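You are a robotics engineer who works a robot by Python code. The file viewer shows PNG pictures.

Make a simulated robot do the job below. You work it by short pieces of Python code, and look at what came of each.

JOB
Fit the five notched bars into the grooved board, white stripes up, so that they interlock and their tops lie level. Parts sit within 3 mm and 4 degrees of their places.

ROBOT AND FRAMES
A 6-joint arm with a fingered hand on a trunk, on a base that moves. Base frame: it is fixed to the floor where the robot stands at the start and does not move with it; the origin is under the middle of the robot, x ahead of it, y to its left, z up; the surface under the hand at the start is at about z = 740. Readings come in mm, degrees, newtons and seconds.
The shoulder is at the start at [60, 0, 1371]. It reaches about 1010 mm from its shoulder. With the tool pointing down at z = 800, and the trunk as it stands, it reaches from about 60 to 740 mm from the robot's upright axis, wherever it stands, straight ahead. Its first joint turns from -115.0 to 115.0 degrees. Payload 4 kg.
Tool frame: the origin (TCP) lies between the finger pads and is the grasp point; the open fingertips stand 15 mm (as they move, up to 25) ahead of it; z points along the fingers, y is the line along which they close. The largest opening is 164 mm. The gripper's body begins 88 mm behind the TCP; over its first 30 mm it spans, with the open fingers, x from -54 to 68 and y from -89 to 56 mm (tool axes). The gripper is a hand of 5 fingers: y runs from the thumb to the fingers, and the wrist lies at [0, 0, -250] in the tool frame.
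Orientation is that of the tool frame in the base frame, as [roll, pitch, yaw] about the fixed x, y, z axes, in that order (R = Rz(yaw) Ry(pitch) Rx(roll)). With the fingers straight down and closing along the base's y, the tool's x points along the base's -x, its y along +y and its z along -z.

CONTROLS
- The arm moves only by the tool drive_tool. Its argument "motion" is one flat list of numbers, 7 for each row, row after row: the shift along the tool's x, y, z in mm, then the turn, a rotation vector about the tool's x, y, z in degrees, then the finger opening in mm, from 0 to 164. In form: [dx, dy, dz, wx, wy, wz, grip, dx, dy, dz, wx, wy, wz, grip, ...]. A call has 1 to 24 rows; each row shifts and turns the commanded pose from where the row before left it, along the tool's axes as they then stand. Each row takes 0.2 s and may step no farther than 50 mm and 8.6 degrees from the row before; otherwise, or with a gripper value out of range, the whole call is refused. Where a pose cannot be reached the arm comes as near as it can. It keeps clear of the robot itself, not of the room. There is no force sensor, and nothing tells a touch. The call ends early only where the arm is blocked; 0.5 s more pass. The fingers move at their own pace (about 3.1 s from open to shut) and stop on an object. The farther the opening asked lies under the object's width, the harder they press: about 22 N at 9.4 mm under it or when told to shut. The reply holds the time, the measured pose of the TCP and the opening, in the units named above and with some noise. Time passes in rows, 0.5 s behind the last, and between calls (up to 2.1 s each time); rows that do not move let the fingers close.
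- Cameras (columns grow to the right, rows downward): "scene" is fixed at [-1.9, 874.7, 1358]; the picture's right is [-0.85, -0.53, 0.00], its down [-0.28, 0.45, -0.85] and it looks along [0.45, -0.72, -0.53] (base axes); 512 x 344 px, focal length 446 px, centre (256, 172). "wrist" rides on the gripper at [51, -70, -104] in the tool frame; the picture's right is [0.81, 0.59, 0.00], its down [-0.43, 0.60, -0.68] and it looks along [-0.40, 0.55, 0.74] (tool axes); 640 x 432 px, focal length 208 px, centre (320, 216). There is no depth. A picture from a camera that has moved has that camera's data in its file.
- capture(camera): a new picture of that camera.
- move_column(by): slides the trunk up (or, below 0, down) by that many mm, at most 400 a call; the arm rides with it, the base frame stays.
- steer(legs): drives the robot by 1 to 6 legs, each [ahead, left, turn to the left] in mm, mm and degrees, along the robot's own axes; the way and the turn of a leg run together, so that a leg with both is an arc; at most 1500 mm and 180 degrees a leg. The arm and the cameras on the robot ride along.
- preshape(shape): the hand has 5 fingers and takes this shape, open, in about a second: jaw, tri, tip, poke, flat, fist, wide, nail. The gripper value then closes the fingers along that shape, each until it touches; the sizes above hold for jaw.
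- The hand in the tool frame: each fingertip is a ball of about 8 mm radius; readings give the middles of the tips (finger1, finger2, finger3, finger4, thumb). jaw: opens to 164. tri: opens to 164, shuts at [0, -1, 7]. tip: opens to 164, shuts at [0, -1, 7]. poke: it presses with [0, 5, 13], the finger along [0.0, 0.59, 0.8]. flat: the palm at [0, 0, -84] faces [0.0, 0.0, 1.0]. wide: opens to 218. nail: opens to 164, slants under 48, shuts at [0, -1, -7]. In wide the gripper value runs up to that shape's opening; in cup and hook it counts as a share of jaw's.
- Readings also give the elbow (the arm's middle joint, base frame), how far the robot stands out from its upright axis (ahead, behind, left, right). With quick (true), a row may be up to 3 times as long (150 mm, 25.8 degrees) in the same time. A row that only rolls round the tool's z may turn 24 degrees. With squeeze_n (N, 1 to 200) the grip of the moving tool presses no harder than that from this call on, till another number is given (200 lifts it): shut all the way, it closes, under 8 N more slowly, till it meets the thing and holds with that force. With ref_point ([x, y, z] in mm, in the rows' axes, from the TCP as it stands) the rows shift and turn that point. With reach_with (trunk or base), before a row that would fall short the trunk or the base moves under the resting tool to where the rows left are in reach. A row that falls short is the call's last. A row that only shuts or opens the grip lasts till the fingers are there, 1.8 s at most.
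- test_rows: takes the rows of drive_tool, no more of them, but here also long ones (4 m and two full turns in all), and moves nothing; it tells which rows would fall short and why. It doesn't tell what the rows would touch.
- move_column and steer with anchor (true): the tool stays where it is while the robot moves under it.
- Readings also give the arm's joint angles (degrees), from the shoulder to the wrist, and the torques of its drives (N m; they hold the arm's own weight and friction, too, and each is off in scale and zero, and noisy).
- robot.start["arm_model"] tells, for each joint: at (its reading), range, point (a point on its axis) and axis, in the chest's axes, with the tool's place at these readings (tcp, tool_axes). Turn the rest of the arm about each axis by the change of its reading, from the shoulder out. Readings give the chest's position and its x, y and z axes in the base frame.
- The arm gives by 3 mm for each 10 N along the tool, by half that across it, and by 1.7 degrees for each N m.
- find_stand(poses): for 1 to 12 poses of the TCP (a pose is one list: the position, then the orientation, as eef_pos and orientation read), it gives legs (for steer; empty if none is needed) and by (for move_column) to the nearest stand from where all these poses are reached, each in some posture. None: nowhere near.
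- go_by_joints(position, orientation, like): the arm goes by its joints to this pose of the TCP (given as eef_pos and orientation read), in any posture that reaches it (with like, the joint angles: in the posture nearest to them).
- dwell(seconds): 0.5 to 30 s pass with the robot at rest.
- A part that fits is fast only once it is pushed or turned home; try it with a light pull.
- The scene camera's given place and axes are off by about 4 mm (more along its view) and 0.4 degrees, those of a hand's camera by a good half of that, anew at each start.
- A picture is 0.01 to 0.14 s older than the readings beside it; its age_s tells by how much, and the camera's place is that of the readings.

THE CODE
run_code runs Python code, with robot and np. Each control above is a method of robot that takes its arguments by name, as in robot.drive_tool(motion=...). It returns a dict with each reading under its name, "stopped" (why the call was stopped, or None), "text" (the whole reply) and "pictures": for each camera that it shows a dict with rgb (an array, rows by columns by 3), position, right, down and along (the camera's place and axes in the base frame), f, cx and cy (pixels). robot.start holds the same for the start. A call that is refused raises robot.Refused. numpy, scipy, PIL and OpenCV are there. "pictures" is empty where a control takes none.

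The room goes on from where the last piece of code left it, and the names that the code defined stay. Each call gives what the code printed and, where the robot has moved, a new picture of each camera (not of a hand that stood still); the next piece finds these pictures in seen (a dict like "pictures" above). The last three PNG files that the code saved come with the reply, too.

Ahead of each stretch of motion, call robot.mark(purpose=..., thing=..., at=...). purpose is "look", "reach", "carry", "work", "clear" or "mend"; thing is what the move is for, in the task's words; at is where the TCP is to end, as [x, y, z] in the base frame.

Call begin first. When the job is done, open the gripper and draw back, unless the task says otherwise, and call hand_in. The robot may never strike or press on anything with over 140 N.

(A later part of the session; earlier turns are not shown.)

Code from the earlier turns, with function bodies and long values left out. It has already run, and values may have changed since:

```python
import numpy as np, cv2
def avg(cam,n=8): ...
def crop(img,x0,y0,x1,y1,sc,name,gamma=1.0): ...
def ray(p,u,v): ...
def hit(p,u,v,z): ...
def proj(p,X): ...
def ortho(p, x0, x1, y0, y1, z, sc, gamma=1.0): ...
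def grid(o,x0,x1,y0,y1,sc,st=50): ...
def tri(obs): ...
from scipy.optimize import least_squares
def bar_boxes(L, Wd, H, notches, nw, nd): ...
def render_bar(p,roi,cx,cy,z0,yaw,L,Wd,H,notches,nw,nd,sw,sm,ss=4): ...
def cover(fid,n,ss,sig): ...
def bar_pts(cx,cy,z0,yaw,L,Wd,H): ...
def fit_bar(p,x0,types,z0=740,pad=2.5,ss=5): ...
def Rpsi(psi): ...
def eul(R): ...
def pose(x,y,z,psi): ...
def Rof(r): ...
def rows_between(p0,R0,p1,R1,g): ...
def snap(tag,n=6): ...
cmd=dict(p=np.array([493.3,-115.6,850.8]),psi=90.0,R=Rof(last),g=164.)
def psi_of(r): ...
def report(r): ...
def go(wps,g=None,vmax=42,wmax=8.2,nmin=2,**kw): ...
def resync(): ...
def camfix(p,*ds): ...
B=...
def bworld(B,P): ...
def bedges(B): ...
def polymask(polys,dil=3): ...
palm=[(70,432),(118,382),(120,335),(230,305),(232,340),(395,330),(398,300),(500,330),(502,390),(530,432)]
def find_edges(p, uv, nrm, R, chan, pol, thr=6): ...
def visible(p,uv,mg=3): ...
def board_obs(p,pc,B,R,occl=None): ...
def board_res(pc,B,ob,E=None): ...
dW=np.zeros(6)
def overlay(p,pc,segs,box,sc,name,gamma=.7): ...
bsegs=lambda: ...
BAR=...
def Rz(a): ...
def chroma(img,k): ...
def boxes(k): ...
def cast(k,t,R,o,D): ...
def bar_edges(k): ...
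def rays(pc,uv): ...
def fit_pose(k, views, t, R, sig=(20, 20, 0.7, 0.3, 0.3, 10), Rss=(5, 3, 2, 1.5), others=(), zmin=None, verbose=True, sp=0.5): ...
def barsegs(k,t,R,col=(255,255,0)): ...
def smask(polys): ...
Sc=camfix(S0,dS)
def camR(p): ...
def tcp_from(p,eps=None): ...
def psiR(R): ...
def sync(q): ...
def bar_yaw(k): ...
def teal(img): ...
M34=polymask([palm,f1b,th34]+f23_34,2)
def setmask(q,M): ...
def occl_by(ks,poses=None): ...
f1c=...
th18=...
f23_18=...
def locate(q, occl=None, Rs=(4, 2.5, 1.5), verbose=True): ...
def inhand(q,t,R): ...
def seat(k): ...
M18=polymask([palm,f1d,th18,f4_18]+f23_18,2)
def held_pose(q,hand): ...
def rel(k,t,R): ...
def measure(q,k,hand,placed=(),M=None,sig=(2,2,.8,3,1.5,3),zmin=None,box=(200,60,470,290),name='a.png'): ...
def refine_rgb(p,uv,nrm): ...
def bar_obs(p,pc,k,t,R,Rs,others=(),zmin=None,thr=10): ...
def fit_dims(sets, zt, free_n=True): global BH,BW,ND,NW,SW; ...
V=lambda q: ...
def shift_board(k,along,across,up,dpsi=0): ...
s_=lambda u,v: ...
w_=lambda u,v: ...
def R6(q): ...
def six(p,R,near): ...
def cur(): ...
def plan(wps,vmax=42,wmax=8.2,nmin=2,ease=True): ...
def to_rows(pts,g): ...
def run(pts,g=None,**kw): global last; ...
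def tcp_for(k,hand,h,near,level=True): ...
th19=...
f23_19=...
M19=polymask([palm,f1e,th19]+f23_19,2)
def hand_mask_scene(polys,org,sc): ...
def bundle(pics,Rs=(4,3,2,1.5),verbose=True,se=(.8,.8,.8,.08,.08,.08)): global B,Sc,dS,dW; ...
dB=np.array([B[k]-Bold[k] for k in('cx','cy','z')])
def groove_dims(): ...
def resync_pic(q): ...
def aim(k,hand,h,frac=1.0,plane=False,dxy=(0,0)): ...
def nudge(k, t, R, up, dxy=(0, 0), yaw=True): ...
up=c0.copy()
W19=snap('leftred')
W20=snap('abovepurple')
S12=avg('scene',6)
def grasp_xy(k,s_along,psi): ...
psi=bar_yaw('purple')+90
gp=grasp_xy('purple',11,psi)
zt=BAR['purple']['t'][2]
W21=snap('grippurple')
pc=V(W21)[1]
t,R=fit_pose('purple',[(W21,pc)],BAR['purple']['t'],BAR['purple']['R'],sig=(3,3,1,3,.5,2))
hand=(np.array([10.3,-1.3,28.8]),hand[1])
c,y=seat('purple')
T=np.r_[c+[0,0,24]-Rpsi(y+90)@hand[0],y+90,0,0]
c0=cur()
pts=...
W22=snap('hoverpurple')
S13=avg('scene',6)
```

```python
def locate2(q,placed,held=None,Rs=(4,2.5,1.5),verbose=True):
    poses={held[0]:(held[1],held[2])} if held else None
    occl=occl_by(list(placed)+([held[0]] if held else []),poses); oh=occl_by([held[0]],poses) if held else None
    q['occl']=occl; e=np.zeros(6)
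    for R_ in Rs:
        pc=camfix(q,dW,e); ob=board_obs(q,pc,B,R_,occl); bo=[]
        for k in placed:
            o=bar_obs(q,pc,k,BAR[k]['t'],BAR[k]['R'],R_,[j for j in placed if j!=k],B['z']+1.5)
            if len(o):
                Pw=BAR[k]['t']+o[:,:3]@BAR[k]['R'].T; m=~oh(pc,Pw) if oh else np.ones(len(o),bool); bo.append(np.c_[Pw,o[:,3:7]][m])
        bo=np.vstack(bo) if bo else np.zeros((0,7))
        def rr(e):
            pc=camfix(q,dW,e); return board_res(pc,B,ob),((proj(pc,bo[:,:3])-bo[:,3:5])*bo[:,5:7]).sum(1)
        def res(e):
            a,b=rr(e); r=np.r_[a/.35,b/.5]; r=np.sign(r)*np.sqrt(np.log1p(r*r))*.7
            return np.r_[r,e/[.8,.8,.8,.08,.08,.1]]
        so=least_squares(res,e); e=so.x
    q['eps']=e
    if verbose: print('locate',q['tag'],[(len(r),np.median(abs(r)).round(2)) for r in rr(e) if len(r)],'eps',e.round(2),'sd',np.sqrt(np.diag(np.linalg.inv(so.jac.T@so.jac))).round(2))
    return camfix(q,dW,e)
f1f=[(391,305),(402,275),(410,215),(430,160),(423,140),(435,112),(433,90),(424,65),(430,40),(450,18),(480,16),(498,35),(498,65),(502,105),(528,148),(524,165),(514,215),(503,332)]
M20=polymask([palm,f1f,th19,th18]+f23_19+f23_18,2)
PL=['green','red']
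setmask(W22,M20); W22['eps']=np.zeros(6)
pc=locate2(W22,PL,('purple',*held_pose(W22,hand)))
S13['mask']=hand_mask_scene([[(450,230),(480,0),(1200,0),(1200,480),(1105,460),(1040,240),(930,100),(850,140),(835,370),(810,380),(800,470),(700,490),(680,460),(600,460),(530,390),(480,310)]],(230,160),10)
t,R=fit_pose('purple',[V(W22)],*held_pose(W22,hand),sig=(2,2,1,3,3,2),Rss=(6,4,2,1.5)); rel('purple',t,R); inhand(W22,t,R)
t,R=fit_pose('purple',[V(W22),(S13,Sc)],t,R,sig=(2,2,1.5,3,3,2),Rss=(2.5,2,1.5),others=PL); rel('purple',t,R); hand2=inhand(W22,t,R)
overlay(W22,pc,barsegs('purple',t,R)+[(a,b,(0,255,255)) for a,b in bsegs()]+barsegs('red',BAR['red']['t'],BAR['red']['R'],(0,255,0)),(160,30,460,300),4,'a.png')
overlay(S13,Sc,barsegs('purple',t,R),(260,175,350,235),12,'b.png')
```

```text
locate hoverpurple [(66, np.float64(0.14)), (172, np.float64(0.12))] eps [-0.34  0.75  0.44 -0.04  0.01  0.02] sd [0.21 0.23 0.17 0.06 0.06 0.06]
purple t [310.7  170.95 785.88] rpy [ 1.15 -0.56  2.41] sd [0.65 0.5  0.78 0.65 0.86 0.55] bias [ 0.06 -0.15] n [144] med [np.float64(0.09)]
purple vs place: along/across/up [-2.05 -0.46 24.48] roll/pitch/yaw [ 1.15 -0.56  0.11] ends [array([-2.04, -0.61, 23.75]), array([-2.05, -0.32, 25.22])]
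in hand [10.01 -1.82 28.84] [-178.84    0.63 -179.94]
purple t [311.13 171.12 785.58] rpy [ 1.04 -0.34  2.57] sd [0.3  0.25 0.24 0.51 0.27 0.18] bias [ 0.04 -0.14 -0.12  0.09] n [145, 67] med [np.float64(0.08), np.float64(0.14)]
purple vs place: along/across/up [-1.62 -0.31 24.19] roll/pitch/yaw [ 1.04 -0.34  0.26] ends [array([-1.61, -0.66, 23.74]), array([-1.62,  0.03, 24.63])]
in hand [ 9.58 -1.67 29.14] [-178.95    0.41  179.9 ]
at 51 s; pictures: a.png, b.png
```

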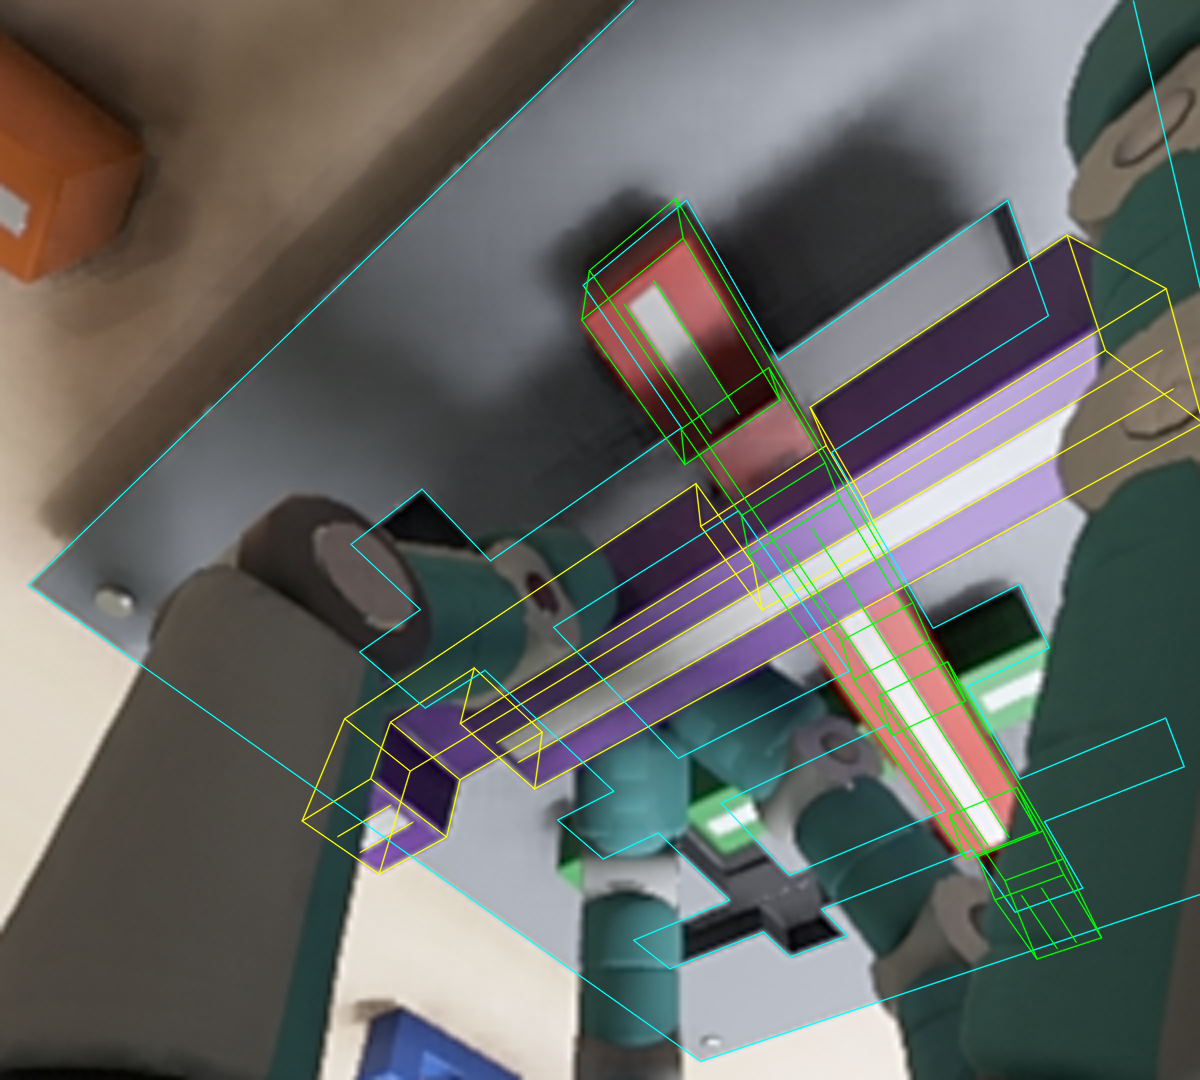

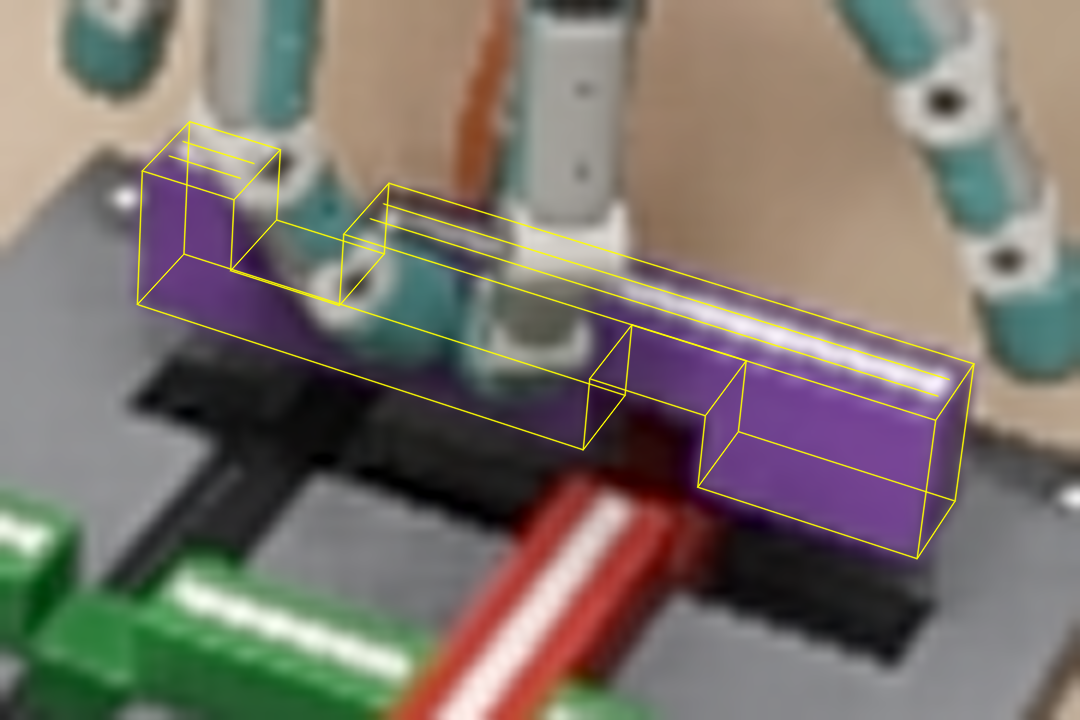

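```python
resync_pic(W22)
T=nudge('purple',t,R,6,dxy=(.3,-.3)); T1=T.copy(); T1[2]+=14
r=go([T1,T],vmax=6)
def look(k,hand,placed,smaskd,tag,zmin=None,M=None,sbox=(260,175,350,245)):
    q=snap(tag); S=avg('scene',6); S['mask']=smaskd; setmask(q,M20 if M is None else M); q['eps']=np.zeros(6)
    pc=locate2(q,placed,(k,*held_pose(q,hand)))
    t,R=fit_pose(k,[V(q),(S,Sc)],*held_pose(q,hand),sig=(1,1,.7,1,1.5,1),Rss=(4,2.5,2,1.5),others=placed,zmin=zmin); d,e=rel(k,t,R); h=inhand(q,t,R); resync_pic(q)
    overlay(q,pc,barsegs(k,t,R)+[(a,b,(0,255,255)) for a,b in bsegs()],(220,50,450,270),5,'a.png')
    overlay(S,Sc,barsegs(k,t,R),sbox,11,'b.png')
    return q,S,t,R,h
def down_mask(m,n): 
    o=m.copy()
    for i in range(max(n-2,0),n+1): o=(o if i>max(n-2,0) else np.zeros_like(m))|np.roll(m,i,0)
    return o|np.roll(o,-1,1)
W23,S14,t,R,hand3=look('purple',hand2,PL,down_mask(S13['mask'],8),'hoverpurple2')
```

```text
seen pose [3.2066e+02 1.7321e+02 8.1471e+02 9.2470e+01 1.0000e-02 7.0000e-02] commanded [320.66 173.21 814.71  92.3    0.     0.  ]
nudge [  1.92   0.05 -18.19  -0.26   0.     0.  ]
t 51.9 stopped None pos [323.3, 170.0, 794.8] err [ 0.7 -3.3 -1.7] psi 92.1 z axis(deg) [-0.2  -0.11] w 19.0
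  tips [[88.4, -28.8, 5.0], [9.1, 12.1, 5.7], [-9.3, 11.3, 4.7], [-89.8, -28.7, 5.0], [-0.7, -16.9, 6.2]] q [-32.9, 33.9, 0.0, 139.8, 0.6, 6.4, -59.7] tau [0.47, -12.44, 0.3, -3.55, 0.15, -0.1, -0.08]
locate hoverpurple2 [(60, np.float64(0.1)), (147, np.float64(0.2))] eps [-0.44  1.71  0.82 -0.09  0.01 -0.04] sd [0.19 0.26 0.18 0.06 0.06 0.06]
purple t [313.94 170.09 766.53] rpy [0.99 0.11 2.39] sd [0.34 0.36 0.27 0.69 0.31 0.2 ] bias [ 0.14 -0.17 -0.43  0.14] n [141, 66] med [np.float64(0.08), np.float64(0.39)]
purple vs place: along/across/up [ 1.15 -1.45  5.13] roll/pitch/yaw [0.99 0.11 0.09] ends [array([ 1.15, -1.56,  5.28]), array([ 1.15, -1.34,  4.99])]
in hand [10.13 -2.07 28.5 ] [-1.7893e+02 -7.0000e-02  1.7965e+02]
seen pose [3.2400e+02 1.7256e+02 7.9502e+02 9.2040e+01 8.0000e-02 3.0000e-02] commanded [324.   172.56 795.02  92.04   0.     0.  ]
at 52 s; pictures: scene, wrist, a.png, b.png
```

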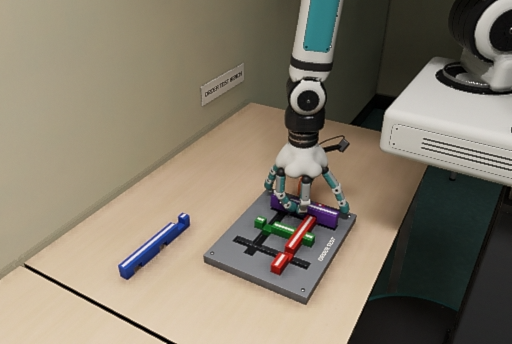

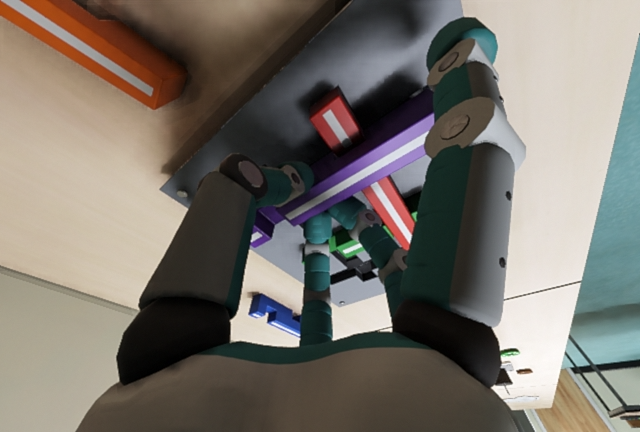

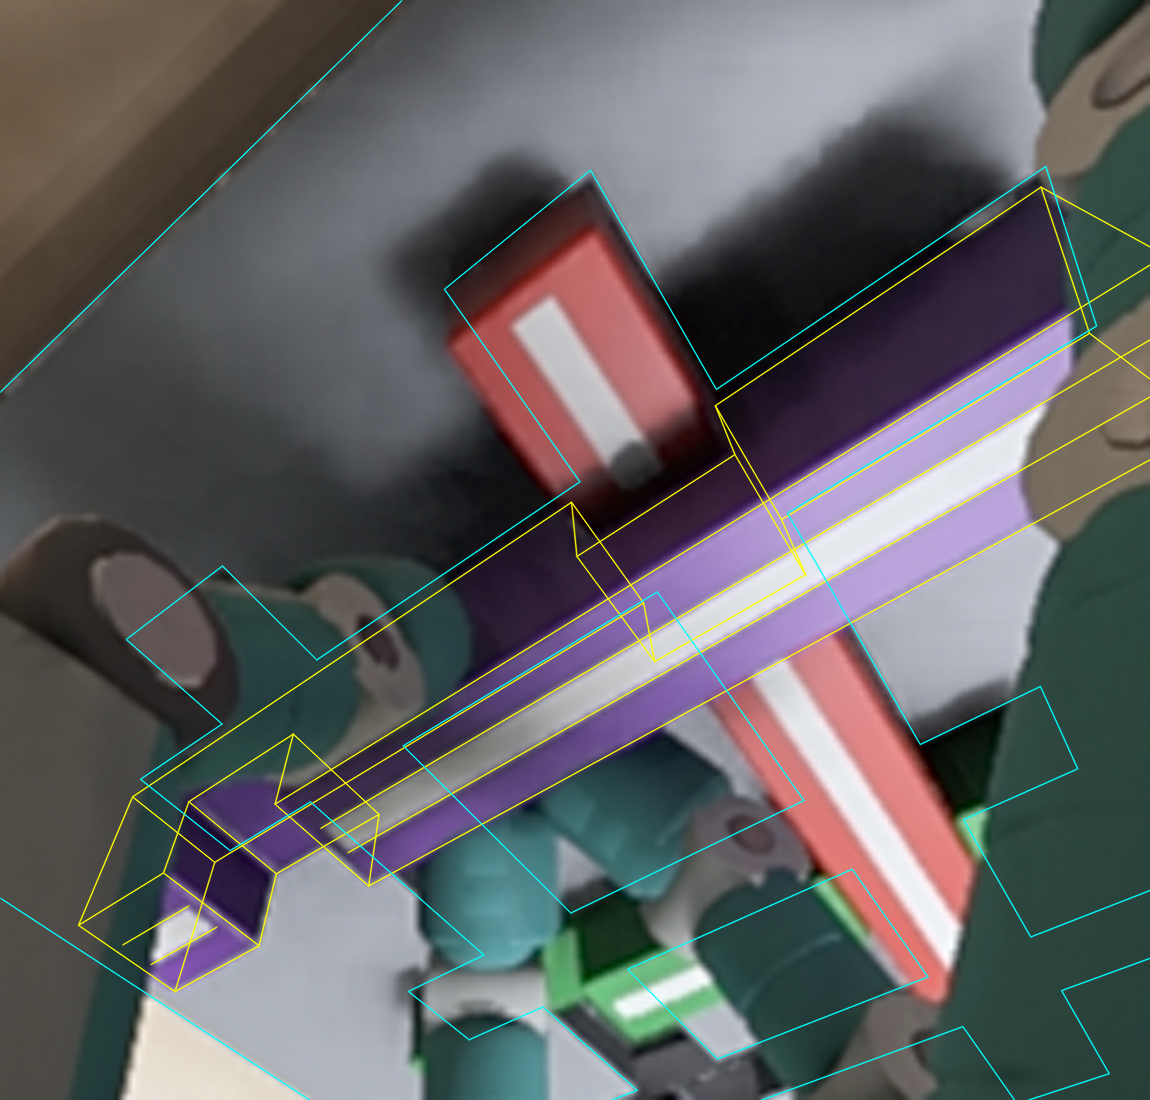

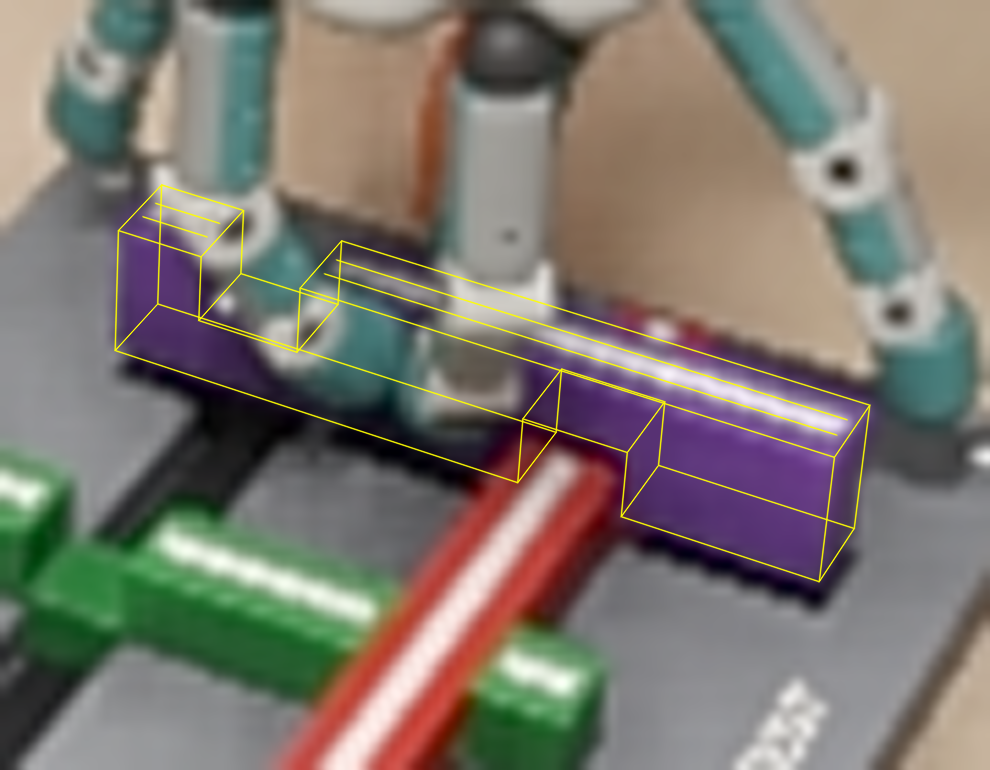

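```python
hm=((hand2[0]+hand3[0])/2,hand3[1]); t,R=held_pose(W23,hm); rel('purple',t,R)
T=nudge('purple',t,R,-4.5,dxy=(.2,-.2)); T1=T.copy(); T1[2]+=8.3
r=go([T1,T],vmax=3)
W24,S15,t,R,hand4=look('purple',hm,PL,down_mask(S13['mask'],12),'inpurple',zmin=B['z']+1.5)
```

```text
purple vs place: along/across/up [ 1.43 -1.26  4.81] roll/pitch/yaw [0.99 0.11 0.09] ends [array([ 1.43, -1.37,  4.96]), array([ 1.42, -1.14,  4.67])]
nudge [-1.26  0.99 -9.31 -0.09  0.    0.  ]
t 53.2 stopped None pos [321.3, 173.8, 787.9] err [-1.4  0.2  2.2] psi 92.1 z axis(deg) [-0.1 -0.1] w 19.1
  tips [[88.4, -28.8, 5.0], [9.1, 12.1, 5.7], [-9.3, 11.3, 4.7], [-89.8, -28.7, 5.0], [-0.7, -16.9, 6.2]] q [-33.4, 35.5, 0.0, 139.2, 0.3, 5.3, -58.8] tau [0.08, -12.51, 0.28, -4.36, 0.02, -0.47, -0.03]
locate inpurple [(55, np.float64(0.12)), (156, np.float64(0.18))] eps [-0.79  0.16  0.71 -0.    0.06 -0.08] sd [0.19 0.24 0.21 0.06 0.06 0.06]
purple t [313.98 172.13 758.8 ] rpy [ 0.86 -1.85  2.4 ] sd [0.31 0.36 0.29 0.67 0.36 0.22] bias [ 0.04 -0.18  0.12  0.15] n [144, 44] med [np.float64(0.1), np.float64(0.12)]
purple vs place: along/across/up [ 1.27  0.58 -2.6 ] roll/pitch/yaw [ 0.86 -1.85  0.1 ] ends [array([ 1.31,  0.45, -5.03]), array([ 1.23,  0.71, -0.17])]
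in hand [ 9.   -1.93 29.03] [-179.01    1.86  179.61]
seen pose [3.2291e+02 1.7444e+02 7.8782e+02 9.2000e+01 1.3000e-01 1.0000e-02] commanded [322.91 174.44 787.82  91.96   0.     0.  ]
at 53 s; pictures: scene, wrist, a.png, b.png
```

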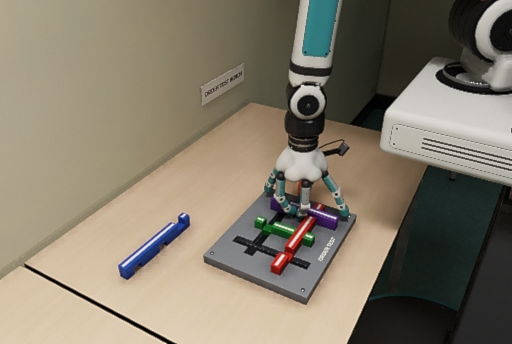

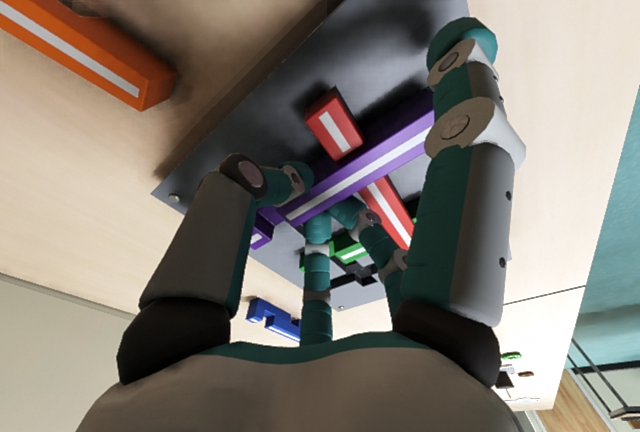

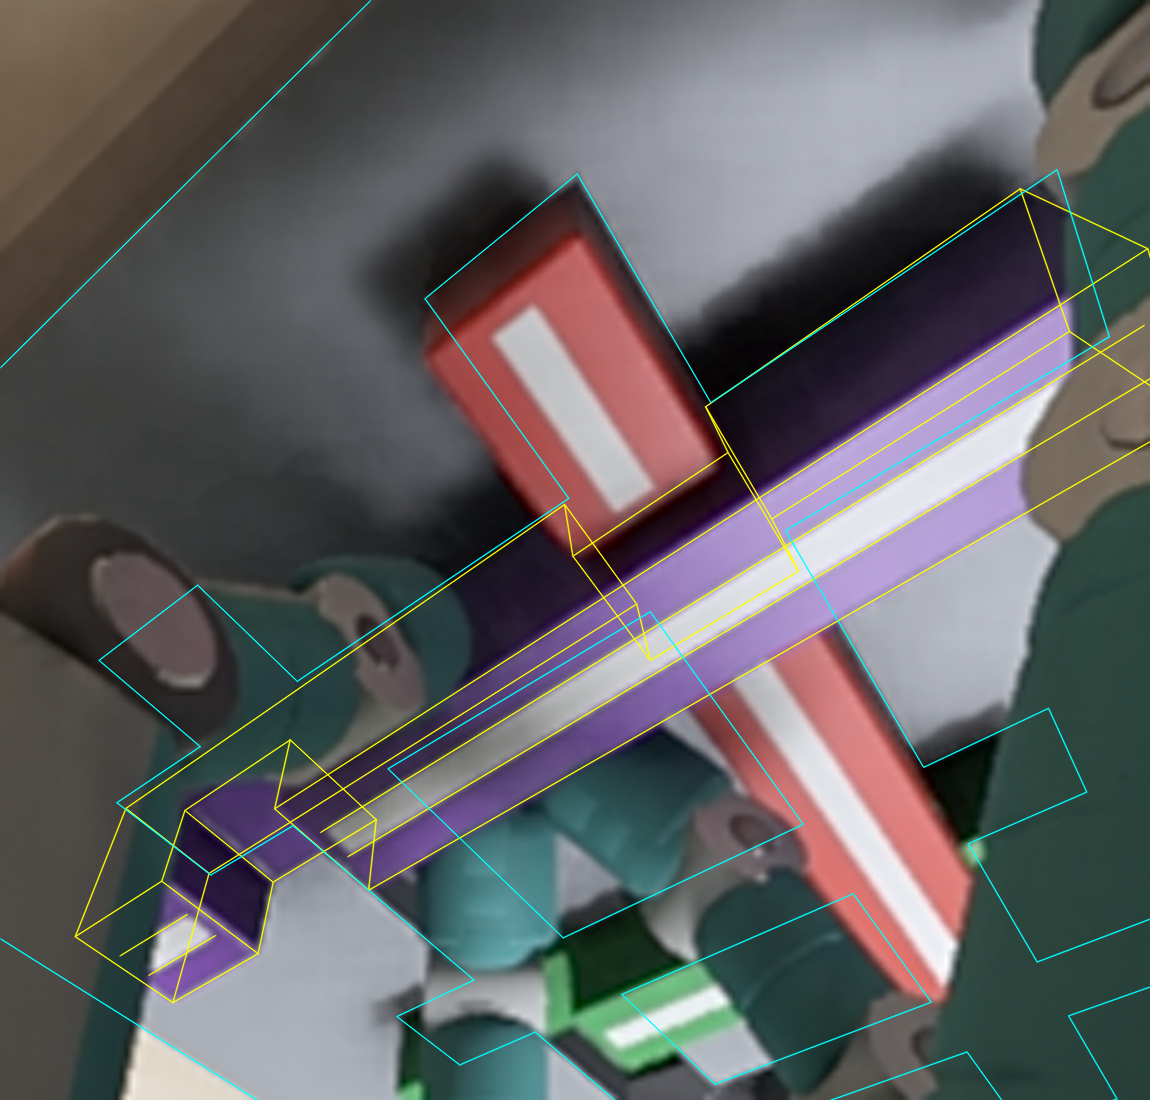

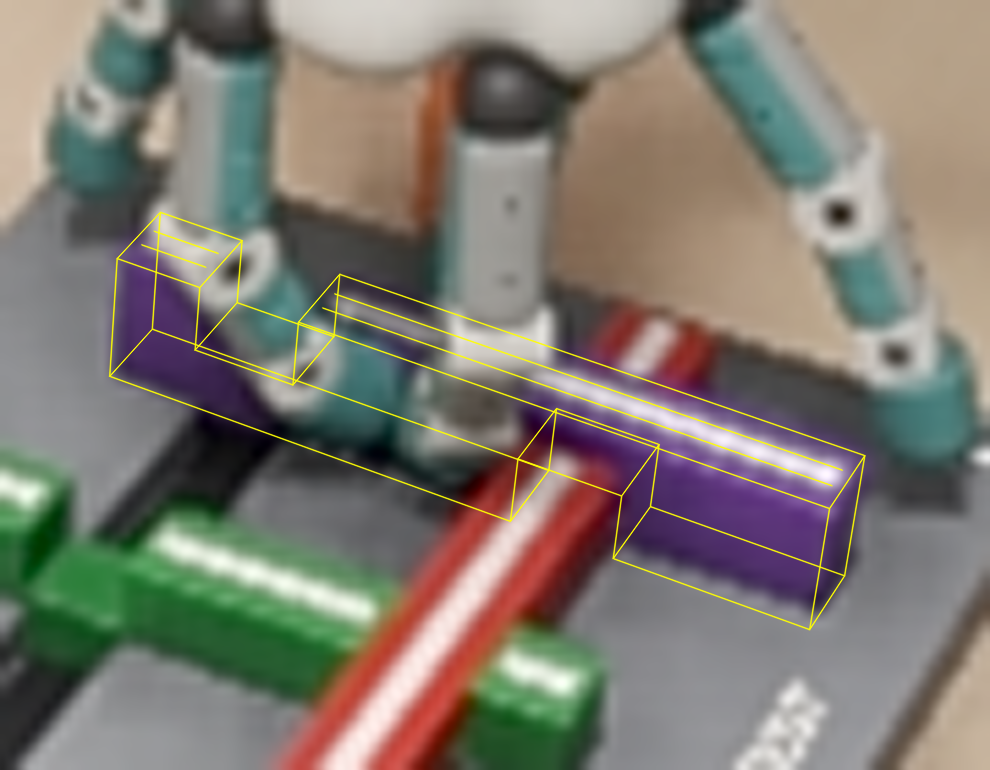

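```python
c,y=seat('purple'); T=cur(); T[:3]+=Rz(y)@[-1.4,-.7,1.3]; T2=T.copy(); T2[2]-=2.3
r=run([T,T,T2])
W25,S16,t,R,hand5=look('purple',hand4,PL,down_mask(S13['mask'],12),'inpurple2',zmin=B['z']+1.5)
```

```text
t 54.2 stopped None pos [321.2, 172.7, 787.2] err [-0.3 -1.   0.4] psi 92.1 z axis(deg) [-0.1 -0. ] w 19.1
  tips [[88.4, -28.8, 5.0], [9.1, 12.1, 5.7], [-9.3, 11.3, 4.7], [-89.8, -28.7, 5.0], [-0.7, -16.9, 6.2]] q [-33.3, 35.5, 0.0, 139.5, 0.7, 5.0, -59.4] tau [0.53, -11.78, 0.35, -1.05, 0.17, 0.35, -0.08]
locate inpurple2 [(60, np.float64(0.11)), (153, np.float64(0.19))] eps [ 0.15  1.1   1.48 -0.01  0.13 -0.16] sd [0.18 0.23 0.19 0.06 0.06 0.06]
purple t [313.64 171.15 757.86] rpy [ 0.99 -0.41  2.57] sd [0.37 0.38 0.32 0.69 0.37 0.23] bias [-0.11 -0.18  0.18  0.14] n [135, 42] med [np.float64(0.08), np.float64(0.17)]
purple vs place: along/across/up [ 0.9  -0.38 -3.54] roll/pitch/yaw [ 0.99 -0.41  0.27] ends [array([ 0.9 , -0.73, -4.09]), array([ 0.9 , -0.03, -3.  ])]
in hand [ 8.97 -2.15 28.61] [-179.02    0.42  179.58]
seen pose [322.53 173.64 786.46  92.15  -0.     0.  ] commanded [322.53 173.64 786.46  91.96   0.     0.  ]
at 54 s; pictures: scene, wrist, a.png, b.png
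```

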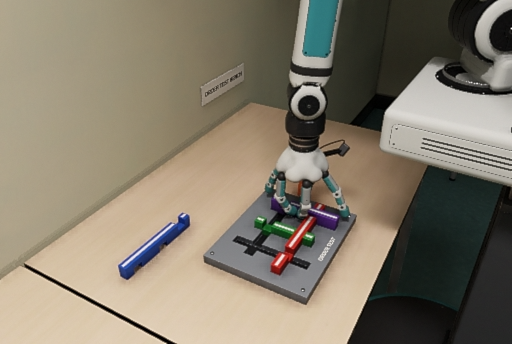

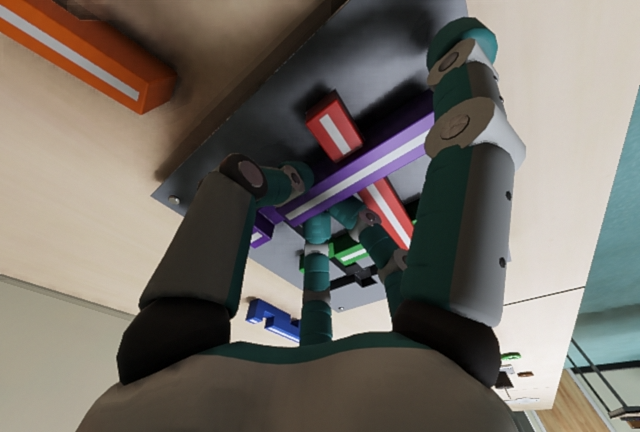

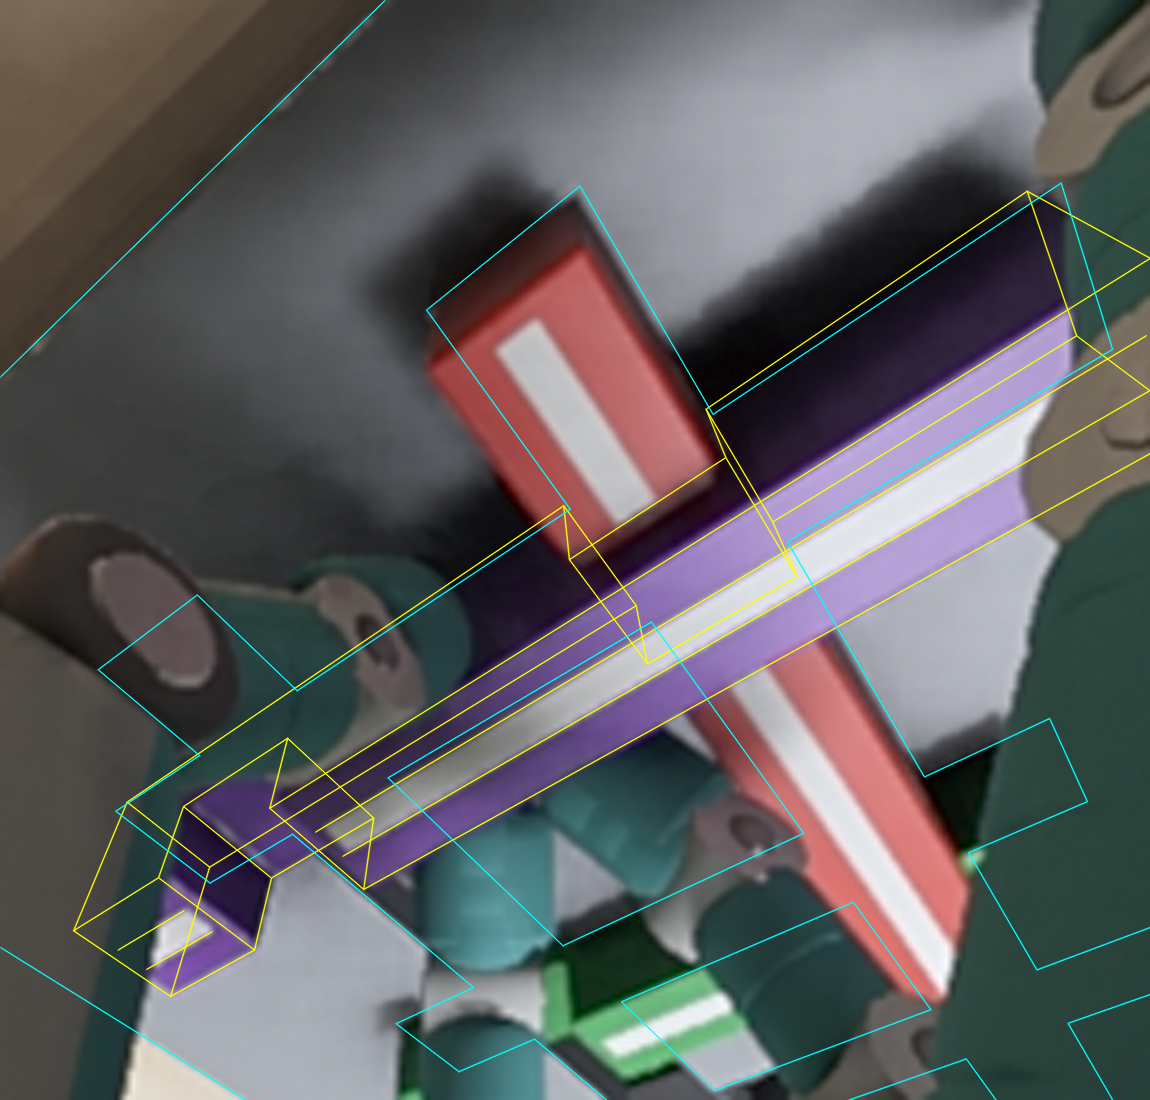

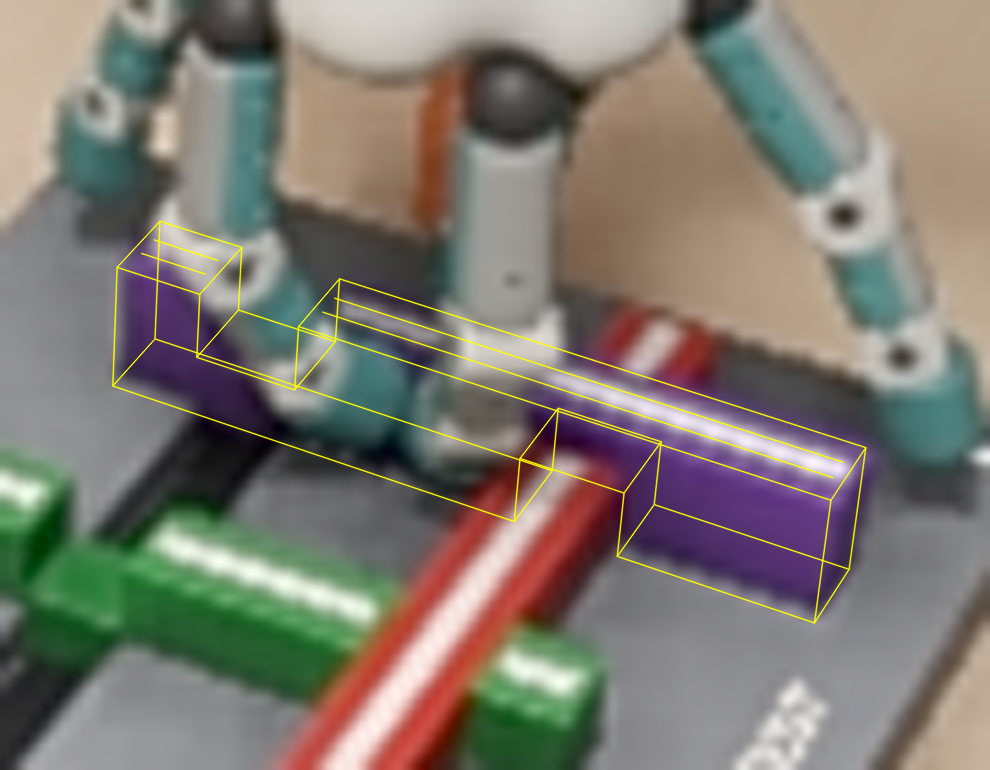

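```python
T=nudge('purple',t,R,-10.9,dxy=(.4,-.2),yaw=False)
r=go([T],vmax=3.5)
W26,S17,t,R,hand6=look('purple',hand5,PL,down_mask(S13['mask'],15),'seatpurple',zmin=B['z']+1.5)
```

```text
nudge [-0.51  0.16 -7.36  0.    0.    0.  ]
t 55.4 stopped None pos [321.9, 172.7, 780.2] err [-0.1 -1.1  1.1] psi 92.1 z axis(deg) [-0.1 -0. ] w 19.1
  tips [[88.4, -28.8, 5.0], [9.2, 13.2, 6.2], [-8.7, 12.9, 5.7], [-89.8, -28.7, 5.0], [-0.7, -16.9, 6.2]] q [-33.3, 37.1, 0.0, 138.9, 0.7, 4.0, -59.5] tau [1.12, -11.22, 0.28, -0.31, 0.06, 0.51, 0.01]
locate seatpurple [(77, np.float64(0.21)), (138, np.float64(0.15))] eps [ 0.13  2.3   2.5  -0.02  0.2  -0.09] sd [0.17 0.22 0.19 0.06 0.06 0.06]
purple t [312.84 171.37 750.48] rpy [ 1.16 -0.03  2.42] sd [0.35 0.39 0.31 0.7  0.37 0.24] bias [-0.03 -0.18  0.01  0.14] n [142, 41] med [np.float64(0.07), np.float64(0.13)]
purple vs place: along/across/up [  0.11  -0.13 -10.92] roll/pitch/yaw [ 1.16 -0.03  0.12] ends [array([  0.11,  -0.29, -10.96]), array([  0.11,   0.03, -10.88])]
in hand [ 9.83 -1.95 28.46] [-1.7877e+02  3.0000e-02  1.7976e+02]
seen pose [3.2259e+02 1.7373e+02 7.7894e+02 9.2180e+01 7.0000e-02 0.0000e+00] commanded [322.59 173.73 778.94  91.96   0.     0.  ]
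at 55 s; pictures: scene, wrist, a.png, b.png
```

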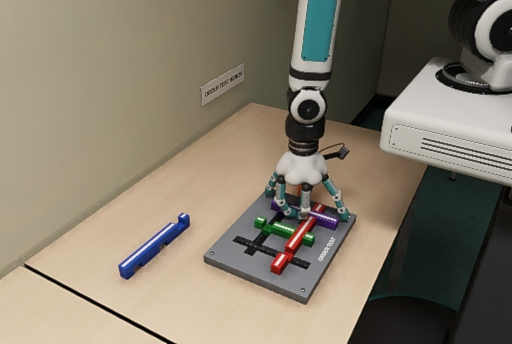

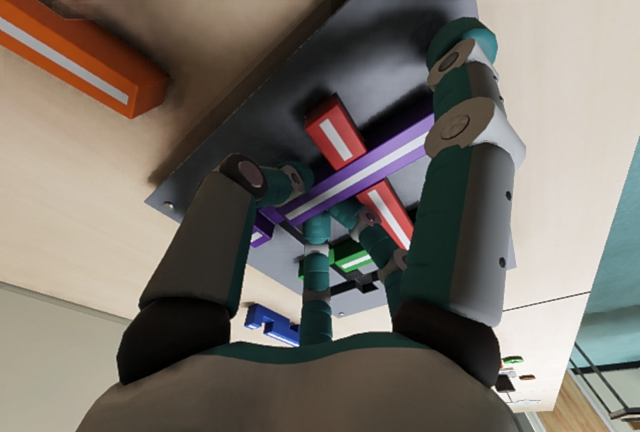

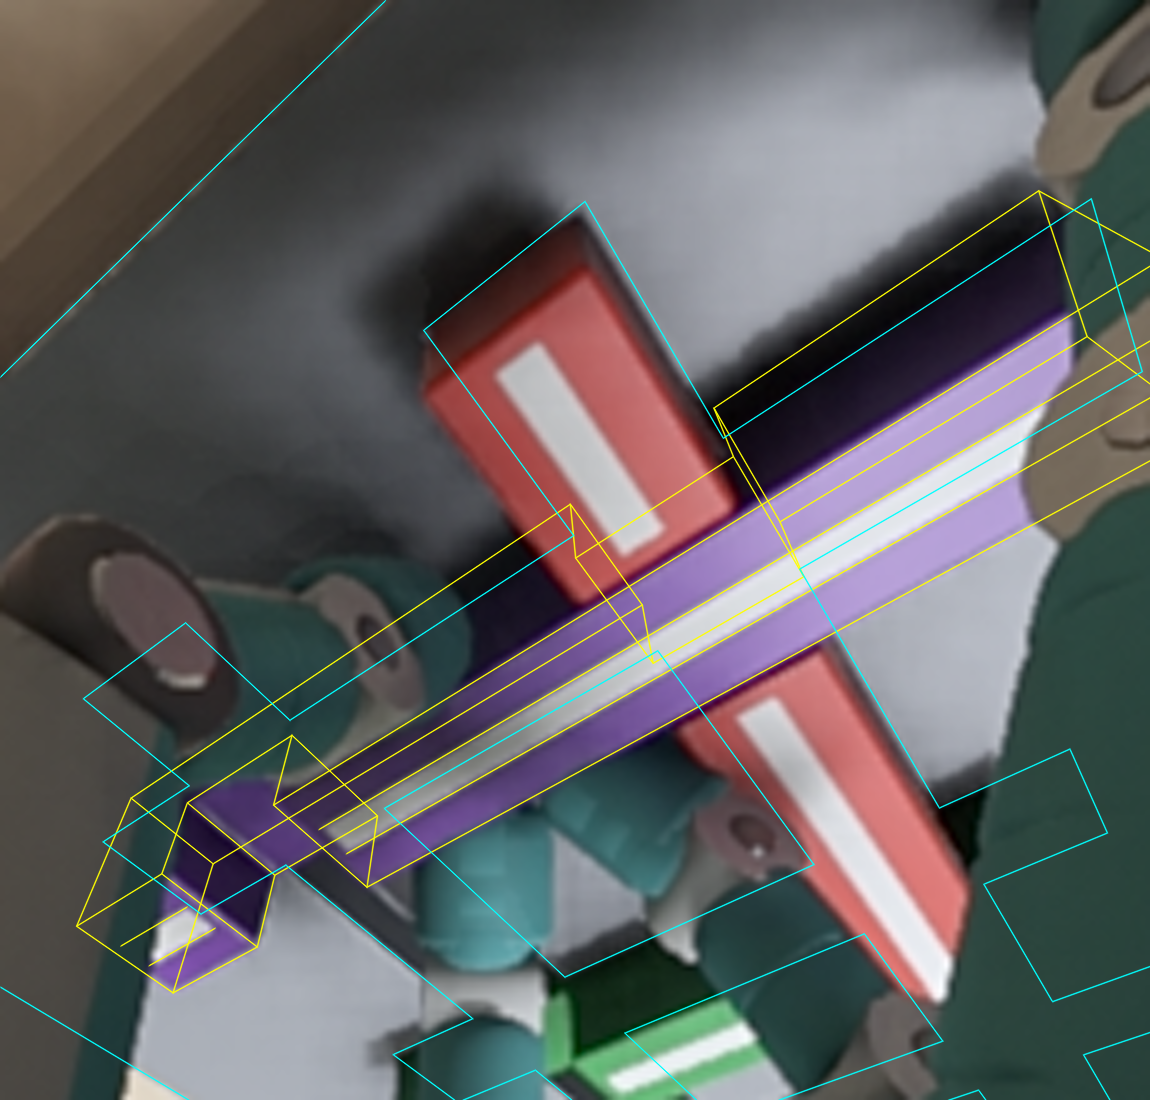

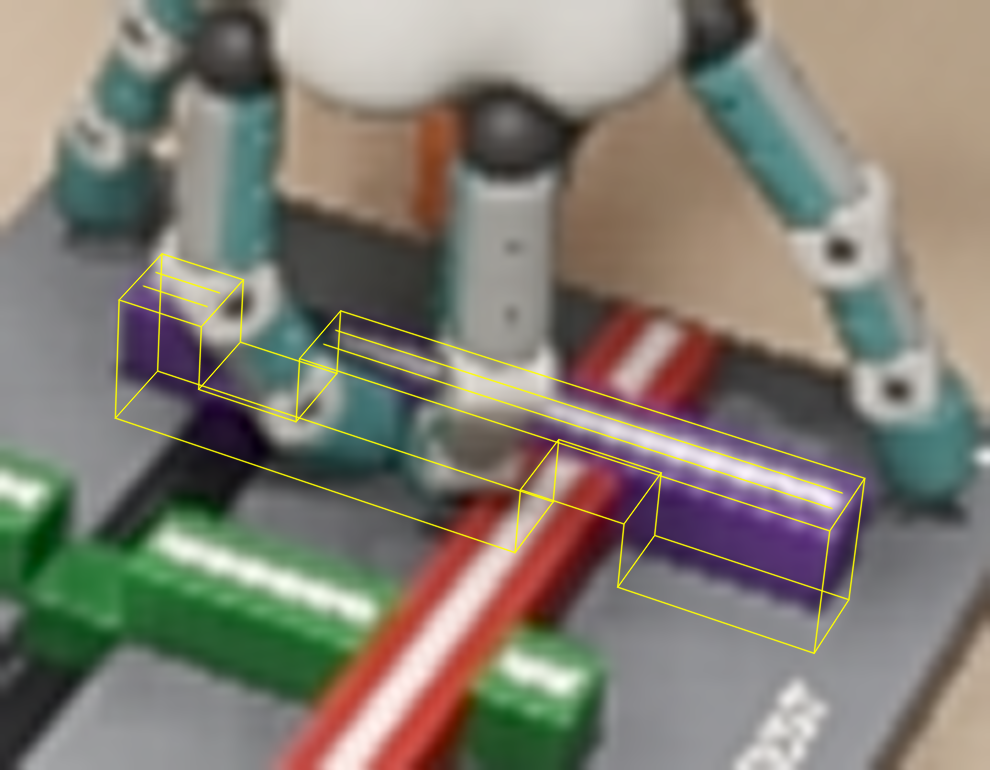

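```python
BAR['purple'].update(t=t,R=R)
c0=cur()
robot.mark(purpose='clear',thing='purple notched bar',at=[float(c0[0]),float(c0[1]),812])
up=c0.copy(); up[2]=812
pts=plan([up],vmax=16,nmin=3)
r=run(np.vstack([c0,pts]),g=[28]+[28]*(len(pts)-1)+[34])
W27=snap('leftpurple')
psi=bar_yaw('blue')+90; gp=grasp_xy('blue',29,psi); print(gp,psi)
robot.mark(purpose='reach',thing='blue notched bar',at=[float(gp[0]),float(gp[1]),772])
r=go([(360,220,828,108,0,0),(495,388,824,168,0,0),(*gp,798,psi,0,0)],g=34,vmax=42)
W28=snap('aboveblue'); S18=avg('scene',6); setmask(W28,M34|M18); W28['eps']=np.zeros(6); pc=V(W28)[1]
t,R=fit_pose('blue',[(W28,pc)],BAR['blue']['t'],BAR['blue']['R'],sig=(4,4,1,.2,.2,2),Rss=(8,5,3,2,1.5))
overlay(W28,pc,barsegs('blue',t,R),(200,40,490,270),5,'a.png')
crop(S18['rgb'],195,180,365,310,7,'b.png',.8)
```

```text
t 57.7 stopped None pos [318.8, 172.1, 810.4] err [-3.8 -1.6 -1.6] psi 92.1 z axis(deg) [-0.1 -0.1] w 32.8
  tips [[110.7, -35.8, -9.0], [13.8, 20.2, 7.6], [-13.8, 20.0, 7.5], [-108.1, -35.1, -7.0], [0.5, -25.4, 7.2]] q [-33.4, 30.5, 0.0, 141.2, 0.4, 8.3, -58.9] tau [0.47, -11.17, 0.09, -4.34, 0.17, 0.03, -0.11]
[525.91300853 428.79603946] 180.18843975410846
t 60.7 stopped None pos [523.9, 429.0, 796.9] err [-2.   0.2 -1.1] psi 180.3 z axis(deg) [-0.2 -0.2] w 33.4
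  tips [[108.0, -35.3, -8.0], [14.7, 20.0, 7.5], [-14.6, 19.8, 5.6], [-112.8, -36.3, -11.5], [0.5, -25.4, 7.2]] q [-42.7, 59.8, 0.0, 76.8, 0.1, 43.5, -137.5] tau [0.24, -21.57, 0.25, -11.15, 0.0, -0.15, 0.01]
blue t [528.59 399.28 742.85] rpy [-1.500e-01  2.000e-02  9.036e+01] sd [0.54 0.4  0.83 0.18 0.2  0.14] bias [-0.02 -0.08] n [139] med [np.float64(0.16)]
at 61 s; pictures: scene, wrist, a.png, b.png
```

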